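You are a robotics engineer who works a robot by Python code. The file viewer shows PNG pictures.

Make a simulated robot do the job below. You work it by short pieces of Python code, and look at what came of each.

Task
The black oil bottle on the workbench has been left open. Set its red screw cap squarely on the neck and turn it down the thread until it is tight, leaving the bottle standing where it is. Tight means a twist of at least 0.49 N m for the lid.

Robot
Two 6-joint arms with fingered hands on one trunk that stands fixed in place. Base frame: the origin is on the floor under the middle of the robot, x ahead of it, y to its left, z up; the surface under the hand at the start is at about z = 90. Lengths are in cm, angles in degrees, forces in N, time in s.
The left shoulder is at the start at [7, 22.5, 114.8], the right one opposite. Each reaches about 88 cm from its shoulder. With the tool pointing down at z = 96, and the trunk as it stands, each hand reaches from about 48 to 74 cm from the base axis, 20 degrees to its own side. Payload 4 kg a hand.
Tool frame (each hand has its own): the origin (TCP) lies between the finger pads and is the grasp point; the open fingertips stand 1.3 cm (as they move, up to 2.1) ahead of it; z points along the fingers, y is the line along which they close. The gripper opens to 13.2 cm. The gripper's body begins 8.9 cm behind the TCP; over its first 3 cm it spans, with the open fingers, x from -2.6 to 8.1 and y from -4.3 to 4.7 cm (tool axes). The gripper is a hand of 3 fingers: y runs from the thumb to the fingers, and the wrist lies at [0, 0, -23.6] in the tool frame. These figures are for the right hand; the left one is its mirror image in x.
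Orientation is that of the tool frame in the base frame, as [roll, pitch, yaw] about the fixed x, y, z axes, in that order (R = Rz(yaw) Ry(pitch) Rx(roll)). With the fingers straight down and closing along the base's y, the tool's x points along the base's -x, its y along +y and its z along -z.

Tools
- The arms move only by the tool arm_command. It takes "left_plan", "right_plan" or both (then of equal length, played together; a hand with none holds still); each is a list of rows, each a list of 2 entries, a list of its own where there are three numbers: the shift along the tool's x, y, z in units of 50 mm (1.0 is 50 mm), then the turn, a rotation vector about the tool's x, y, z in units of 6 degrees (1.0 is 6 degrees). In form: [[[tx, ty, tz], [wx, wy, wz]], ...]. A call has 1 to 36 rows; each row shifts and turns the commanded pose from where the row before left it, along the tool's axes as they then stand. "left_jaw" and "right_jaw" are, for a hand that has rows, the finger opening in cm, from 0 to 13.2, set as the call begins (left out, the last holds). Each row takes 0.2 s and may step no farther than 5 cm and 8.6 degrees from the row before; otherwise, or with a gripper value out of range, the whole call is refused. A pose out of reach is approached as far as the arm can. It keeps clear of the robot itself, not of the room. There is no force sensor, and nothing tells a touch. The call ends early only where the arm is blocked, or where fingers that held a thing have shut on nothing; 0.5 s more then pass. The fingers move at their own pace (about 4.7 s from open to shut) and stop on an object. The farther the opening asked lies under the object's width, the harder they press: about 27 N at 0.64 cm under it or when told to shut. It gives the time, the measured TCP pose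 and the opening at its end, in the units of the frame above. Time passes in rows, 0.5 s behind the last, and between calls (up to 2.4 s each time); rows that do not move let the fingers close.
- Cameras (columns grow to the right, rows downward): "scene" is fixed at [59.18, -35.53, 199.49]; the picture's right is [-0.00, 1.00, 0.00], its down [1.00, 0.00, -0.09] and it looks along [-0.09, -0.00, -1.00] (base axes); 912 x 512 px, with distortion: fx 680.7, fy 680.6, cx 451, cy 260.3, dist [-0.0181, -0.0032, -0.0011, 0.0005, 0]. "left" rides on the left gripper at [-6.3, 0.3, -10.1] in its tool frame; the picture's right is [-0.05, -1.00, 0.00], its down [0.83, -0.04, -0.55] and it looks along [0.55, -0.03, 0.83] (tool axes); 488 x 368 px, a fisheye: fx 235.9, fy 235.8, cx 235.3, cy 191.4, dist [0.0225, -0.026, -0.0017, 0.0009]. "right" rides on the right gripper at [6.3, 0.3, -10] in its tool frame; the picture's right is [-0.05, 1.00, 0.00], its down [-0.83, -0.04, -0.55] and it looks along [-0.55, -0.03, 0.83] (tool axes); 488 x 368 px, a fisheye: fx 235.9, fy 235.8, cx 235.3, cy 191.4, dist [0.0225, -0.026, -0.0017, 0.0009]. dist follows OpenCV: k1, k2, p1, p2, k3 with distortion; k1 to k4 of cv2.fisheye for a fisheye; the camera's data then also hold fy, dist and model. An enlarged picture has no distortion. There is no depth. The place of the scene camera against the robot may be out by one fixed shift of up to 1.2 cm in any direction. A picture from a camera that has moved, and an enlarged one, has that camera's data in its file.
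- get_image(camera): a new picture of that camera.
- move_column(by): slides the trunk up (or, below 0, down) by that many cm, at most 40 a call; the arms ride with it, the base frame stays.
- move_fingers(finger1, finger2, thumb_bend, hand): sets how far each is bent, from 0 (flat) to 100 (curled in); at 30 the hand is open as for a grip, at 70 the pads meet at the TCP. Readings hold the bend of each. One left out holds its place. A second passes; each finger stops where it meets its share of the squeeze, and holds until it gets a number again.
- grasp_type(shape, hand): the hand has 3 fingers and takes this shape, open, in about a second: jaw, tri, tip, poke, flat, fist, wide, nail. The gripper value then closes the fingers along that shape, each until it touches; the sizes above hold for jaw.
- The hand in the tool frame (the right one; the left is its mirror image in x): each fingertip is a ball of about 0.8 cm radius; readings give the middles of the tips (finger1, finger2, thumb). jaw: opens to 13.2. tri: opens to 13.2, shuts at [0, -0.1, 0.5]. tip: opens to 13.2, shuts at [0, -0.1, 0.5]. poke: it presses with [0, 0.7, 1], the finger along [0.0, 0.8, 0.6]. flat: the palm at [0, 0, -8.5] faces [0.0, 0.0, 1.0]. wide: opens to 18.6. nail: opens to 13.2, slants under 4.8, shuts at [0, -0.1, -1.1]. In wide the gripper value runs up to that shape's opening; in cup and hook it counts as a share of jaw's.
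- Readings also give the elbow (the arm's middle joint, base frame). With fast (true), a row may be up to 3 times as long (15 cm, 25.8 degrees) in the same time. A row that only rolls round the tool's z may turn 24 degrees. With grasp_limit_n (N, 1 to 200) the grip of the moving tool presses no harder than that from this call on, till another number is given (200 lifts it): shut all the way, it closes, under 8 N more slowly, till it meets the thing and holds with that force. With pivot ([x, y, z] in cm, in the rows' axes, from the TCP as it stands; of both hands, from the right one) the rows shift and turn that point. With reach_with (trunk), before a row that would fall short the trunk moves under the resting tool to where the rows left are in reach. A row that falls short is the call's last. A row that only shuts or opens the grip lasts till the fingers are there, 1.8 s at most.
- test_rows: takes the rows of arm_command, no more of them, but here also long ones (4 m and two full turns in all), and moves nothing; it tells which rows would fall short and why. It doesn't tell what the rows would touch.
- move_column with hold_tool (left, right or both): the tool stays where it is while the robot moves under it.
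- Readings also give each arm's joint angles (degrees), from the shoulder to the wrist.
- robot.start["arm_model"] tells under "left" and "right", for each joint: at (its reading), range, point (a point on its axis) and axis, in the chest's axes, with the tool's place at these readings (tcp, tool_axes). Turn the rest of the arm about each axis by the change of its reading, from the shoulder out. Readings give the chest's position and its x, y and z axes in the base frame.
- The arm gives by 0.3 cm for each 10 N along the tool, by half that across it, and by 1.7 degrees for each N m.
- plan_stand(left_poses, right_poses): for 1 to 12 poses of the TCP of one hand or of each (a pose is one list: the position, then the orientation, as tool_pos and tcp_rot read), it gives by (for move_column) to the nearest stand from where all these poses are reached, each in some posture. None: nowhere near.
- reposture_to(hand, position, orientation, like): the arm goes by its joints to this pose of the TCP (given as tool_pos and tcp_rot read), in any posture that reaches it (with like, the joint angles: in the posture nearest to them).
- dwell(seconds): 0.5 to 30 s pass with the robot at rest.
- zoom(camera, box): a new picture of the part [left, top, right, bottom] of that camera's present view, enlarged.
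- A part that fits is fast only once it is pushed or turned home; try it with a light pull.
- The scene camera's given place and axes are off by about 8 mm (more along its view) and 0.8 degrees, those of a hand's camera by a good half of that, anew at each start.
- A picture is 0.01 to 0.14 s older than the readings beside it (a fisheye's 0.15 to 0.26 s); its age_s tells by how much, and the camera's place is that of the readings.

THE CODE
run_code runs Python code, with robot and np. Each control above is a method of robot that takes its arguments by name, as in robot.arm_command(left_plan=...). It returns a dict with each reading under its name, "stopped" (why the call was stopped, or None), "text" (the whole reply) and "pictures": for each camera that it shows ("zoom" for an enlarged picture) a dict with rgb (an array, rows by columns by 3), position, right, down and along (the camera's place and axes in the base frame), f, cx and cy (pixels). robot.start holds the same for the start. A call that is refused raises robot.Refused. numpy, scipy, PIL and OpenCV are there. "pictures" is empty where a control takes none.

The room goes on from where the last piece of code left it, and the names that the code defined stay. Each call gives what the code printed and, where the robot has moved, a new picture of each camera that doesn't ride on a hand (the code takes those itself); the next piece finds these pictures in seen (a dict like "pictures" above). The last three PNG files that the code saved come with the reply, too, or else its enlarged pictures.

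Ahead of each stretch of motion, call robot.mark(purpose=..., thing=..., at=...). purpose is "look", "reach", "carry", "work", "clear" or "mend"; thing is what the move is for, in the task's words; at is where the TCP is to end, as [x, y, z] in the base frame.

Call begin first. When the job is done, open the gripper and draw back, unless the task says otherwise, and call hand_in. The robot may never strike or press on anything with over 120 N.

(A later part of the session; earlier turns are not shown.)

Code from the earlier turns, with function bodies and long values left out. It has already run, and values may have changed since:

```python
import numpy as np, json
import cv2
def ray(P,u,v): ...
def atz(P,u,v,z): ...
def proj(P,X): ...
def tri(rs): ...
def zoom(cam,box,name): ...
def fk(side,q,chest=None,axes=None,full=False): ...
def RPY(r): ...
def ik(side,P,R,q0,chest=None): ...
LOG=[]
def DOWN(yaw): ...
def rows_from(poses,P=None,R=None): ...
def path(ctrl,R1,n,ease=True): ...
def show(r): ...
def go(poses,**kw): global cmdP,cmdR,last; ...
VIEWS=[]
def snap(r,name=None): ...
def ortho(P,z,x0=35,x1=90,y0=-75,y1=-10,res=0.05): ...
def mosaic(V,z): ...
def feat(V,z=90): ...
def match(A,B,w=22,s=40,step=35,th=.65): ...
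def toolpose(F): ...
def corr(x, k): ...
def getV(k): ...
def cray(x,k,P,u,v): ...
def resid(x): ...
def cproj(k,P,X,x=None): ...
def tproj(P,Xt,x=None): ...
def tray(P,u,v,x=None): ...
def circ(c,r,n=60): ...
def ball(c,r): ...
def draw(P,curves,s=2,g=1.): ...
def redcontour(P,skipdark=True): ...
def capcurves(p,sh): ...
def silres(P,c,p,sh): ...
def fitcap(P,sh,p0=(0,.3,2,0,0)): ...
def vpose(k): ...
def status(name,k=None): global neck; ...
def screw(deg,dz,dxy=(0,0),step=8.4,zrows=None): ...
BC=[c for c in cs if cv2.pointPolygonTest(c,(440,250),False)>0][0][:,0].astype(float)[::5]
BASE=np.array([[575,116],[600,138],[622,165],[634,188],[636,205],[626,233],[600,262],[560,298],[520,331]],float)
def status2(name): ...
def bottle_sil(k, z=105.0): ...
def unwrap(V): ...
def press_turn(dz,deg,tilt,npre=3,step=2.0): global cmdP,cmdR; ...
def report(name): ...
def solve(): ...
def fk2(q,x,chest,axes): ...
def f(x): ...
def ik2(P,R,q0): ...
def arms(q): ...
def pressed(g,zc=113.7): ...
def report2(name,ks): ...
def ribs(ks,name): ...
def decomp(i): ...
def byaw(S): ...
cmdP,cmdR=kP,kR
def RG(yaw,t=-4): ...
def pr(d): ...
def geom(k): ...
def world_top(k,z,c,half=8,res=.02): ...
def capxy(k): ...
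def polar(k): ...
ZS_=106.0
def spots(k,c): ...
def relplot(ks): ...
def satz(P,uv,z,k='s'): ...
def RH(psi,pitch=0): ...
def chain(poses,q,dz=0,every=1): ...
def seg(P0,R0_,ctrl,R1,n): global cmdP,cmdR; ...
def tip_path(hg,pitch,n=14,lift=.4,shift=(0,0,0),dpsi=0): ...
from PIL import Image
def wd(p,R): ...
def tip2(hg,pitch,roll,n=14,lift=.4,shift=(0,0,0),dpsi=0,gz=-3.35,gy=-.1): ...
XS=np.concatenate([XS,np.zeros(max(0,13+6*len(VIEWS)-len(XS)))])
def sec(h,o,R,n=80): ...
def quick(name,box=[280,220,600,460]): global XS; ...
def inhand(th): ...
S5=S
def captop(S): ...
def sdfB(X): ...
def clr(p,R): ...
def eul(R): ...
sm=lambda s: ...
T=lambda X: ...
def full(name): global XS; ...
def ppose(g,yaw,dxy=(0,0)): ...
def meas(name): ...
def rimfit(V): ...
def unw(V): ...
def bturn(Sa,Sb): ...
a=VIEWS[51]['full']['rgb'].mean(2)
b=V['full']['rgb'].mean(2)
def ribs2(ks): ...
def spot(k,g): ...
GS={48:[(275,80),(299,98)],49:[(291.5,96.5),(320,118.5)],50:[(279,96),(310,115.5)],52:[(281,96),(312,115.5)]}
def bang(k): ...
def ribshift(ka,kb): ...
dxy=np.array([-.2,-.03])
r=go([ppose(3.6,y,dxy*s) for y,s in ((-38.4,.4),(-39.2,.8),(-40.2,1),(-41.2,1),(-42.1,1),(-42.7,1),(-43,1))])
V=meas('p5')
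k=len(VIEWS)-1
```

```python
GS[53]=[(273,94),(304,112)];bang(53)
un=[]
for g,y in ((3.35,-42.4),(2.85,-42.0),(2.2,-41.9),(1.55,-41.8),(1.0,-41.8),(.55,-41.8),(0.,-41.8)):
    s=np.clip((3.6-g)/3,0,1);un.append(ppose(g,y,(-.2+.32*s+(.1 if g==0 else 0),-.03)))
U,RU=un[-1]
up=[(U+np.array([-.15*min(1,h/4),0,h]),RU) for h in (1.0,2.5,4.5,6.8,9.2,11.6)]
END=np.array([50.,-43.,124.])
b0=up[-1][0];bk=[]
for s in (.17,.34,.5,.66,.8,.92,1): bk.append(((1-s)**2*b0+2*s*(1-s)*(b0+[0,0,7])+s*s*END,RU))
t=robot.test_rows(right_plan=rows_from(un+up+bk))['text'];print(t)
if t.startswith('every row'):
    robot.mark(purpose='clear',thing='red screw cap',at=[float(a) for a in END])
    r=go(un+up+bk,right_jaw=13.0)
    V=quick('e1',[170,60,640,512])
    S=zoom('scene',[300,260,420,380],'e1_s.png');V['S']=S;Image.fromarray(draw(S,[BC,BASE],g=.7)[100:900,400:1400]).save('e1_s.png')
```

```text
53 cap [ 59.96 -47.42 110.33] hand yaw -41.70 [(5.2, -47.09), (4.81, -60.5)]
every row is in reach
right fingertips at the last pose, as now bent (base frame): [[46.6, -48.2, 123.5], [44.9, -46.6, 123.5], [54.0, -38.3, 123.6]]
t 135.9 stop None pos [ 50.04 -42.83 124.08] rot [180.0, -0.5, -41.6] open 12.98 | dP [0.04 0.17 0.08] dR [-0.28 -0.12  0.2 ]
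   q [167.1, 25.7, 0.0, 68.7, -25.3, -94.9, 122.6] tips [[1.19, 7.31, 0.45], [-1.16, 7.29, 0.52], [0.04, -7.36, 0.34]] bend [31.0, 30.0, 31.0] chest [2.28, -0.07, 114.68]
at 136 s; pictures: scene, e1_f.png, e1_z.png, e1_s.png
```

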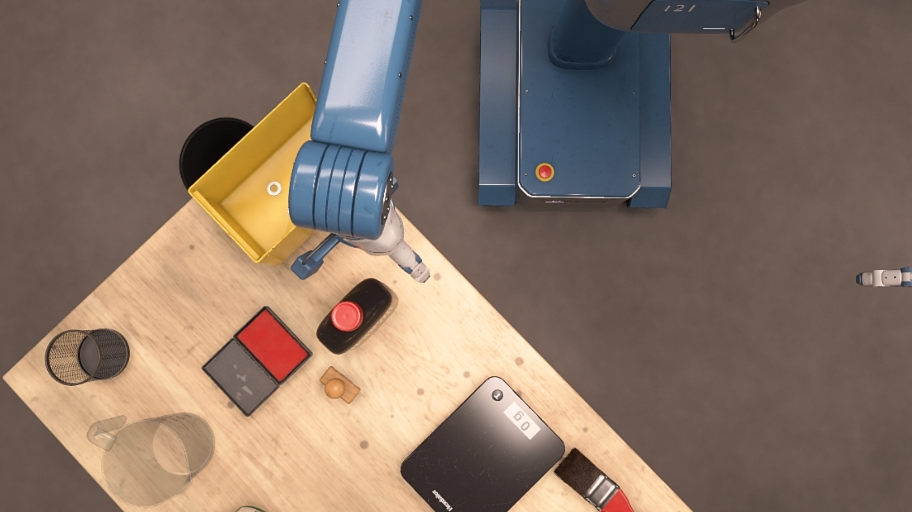

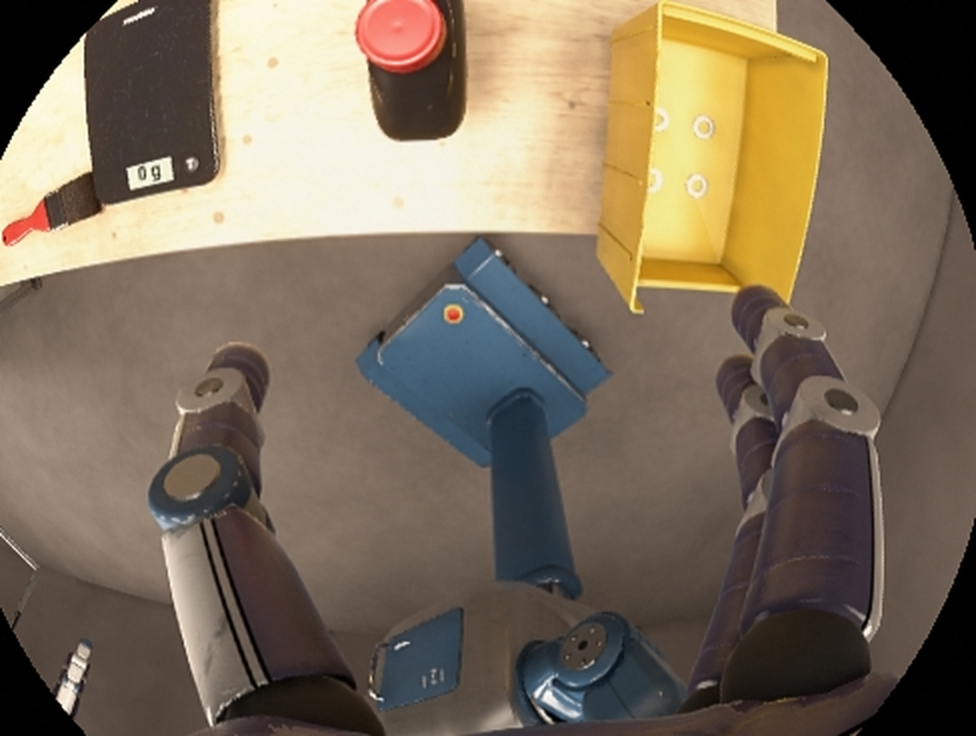

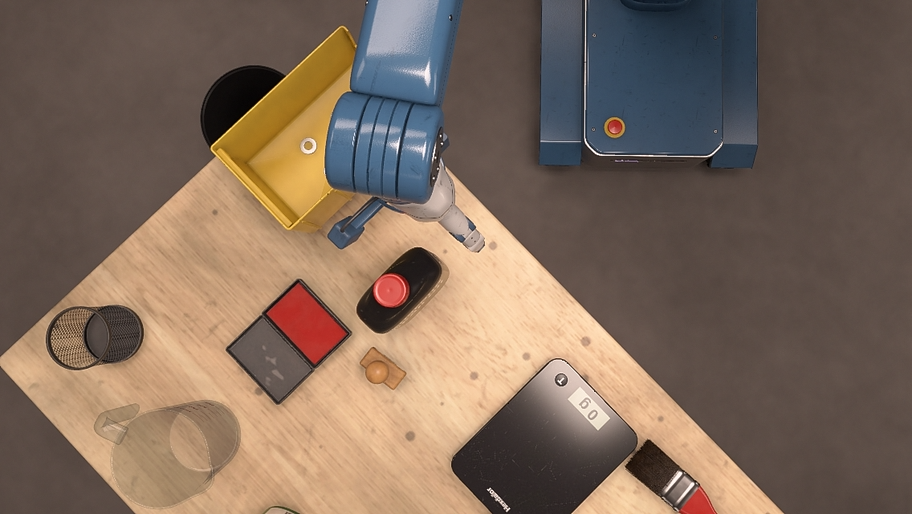

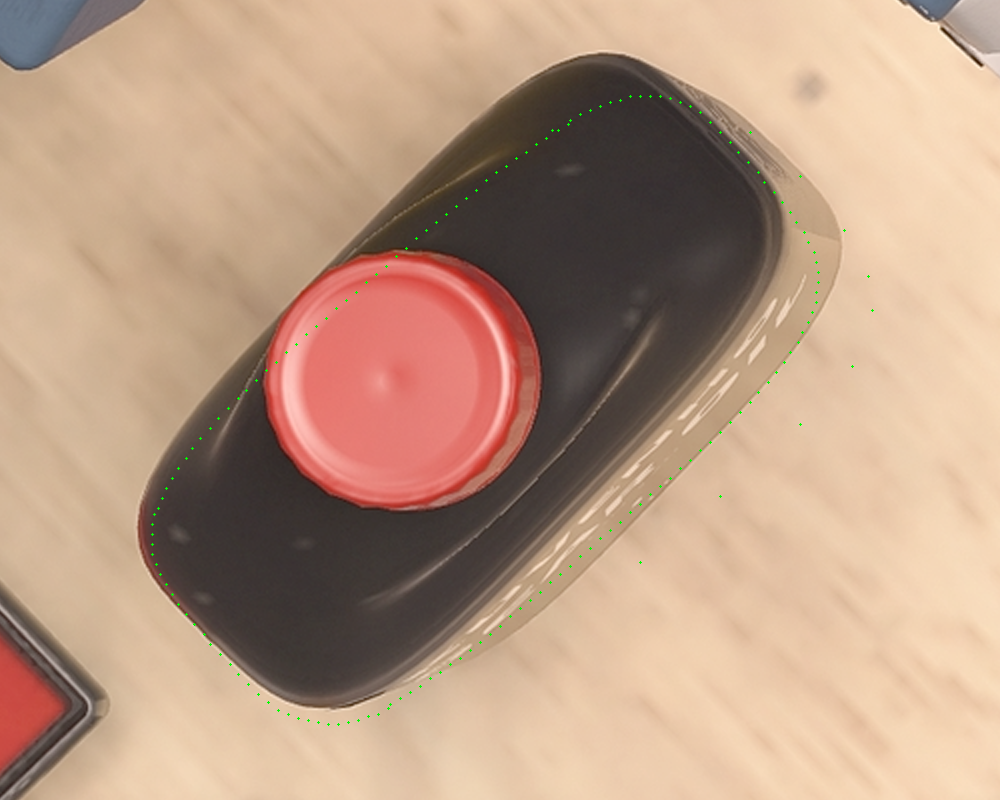

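```python
S=V['S'];e=captop(S);c=satz(S,e[0],111.6);print('cap',c,'from start',np.linalg.norm(c[:2]-[60.38,-46.81]))
print('bottle turn since set-down',bturn(S5,S),'from start',byaw(S))
def pol(S):
    c=np.array(captop(S)[0]);a=np.radians(np.arange(0,360,.25));rr=np.arange(54,68,.5);A,RR=np.meshgrid(a,rr)
    im=cv2.remap(S['rgb'][...,1].astype(np.float32),(c[0]-2+RR*np.cos(A)).astype(np.float32),(c[1]+RR*np.sin(A)).astype(np.float32),cv2.INTER_CUBIC)
    from scipy.ndimage import gaussian_filter1d as gf
    return gf(im,3,1,mode='wrap')-gf(im,25,1,mode='wrap')
a,b=pol(S5),pol(S);cc=[np.corrcoef(a.ravel(),np.roll(b,-s,1).ravel())[0,1] for s in range(-16,45)];print('cap cw turn since set-down',(np.argmax(cc)-16)/4,max(cc))
a=robot.start['pictures']['scene']['rgb'].mean(2);b=robot.get_image(camera='scene')['pictures']['scene']['rgb'].mean(2)
Image.fromarray(cv2.resize(np.dstack([a,b,b]).astype(np.uint8),None,fx=1.5,fy=1.5)).save('d.png')
```

```text
cap [ 59.96 -47.37 111.6 ] from start 0.7049592380979667
bottle turn since set-down [3.46 1.1  3.18 1.05] from start [ -4.91 -11.67 -15.37]
cap cw turn since set-down 3.5 0.3904379641740255
at 136 s; pictures: d.png
```

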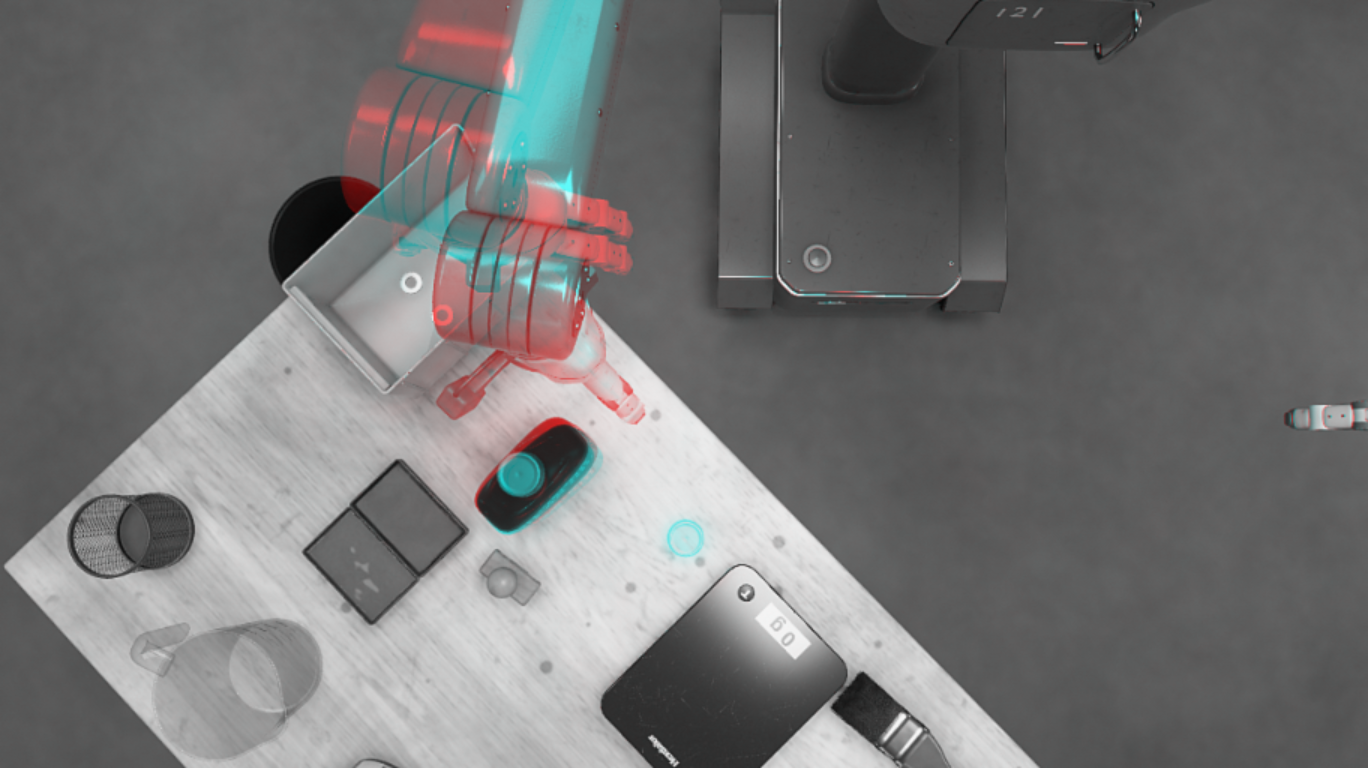

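Request:
hand_in()

```text
Handed in.
```

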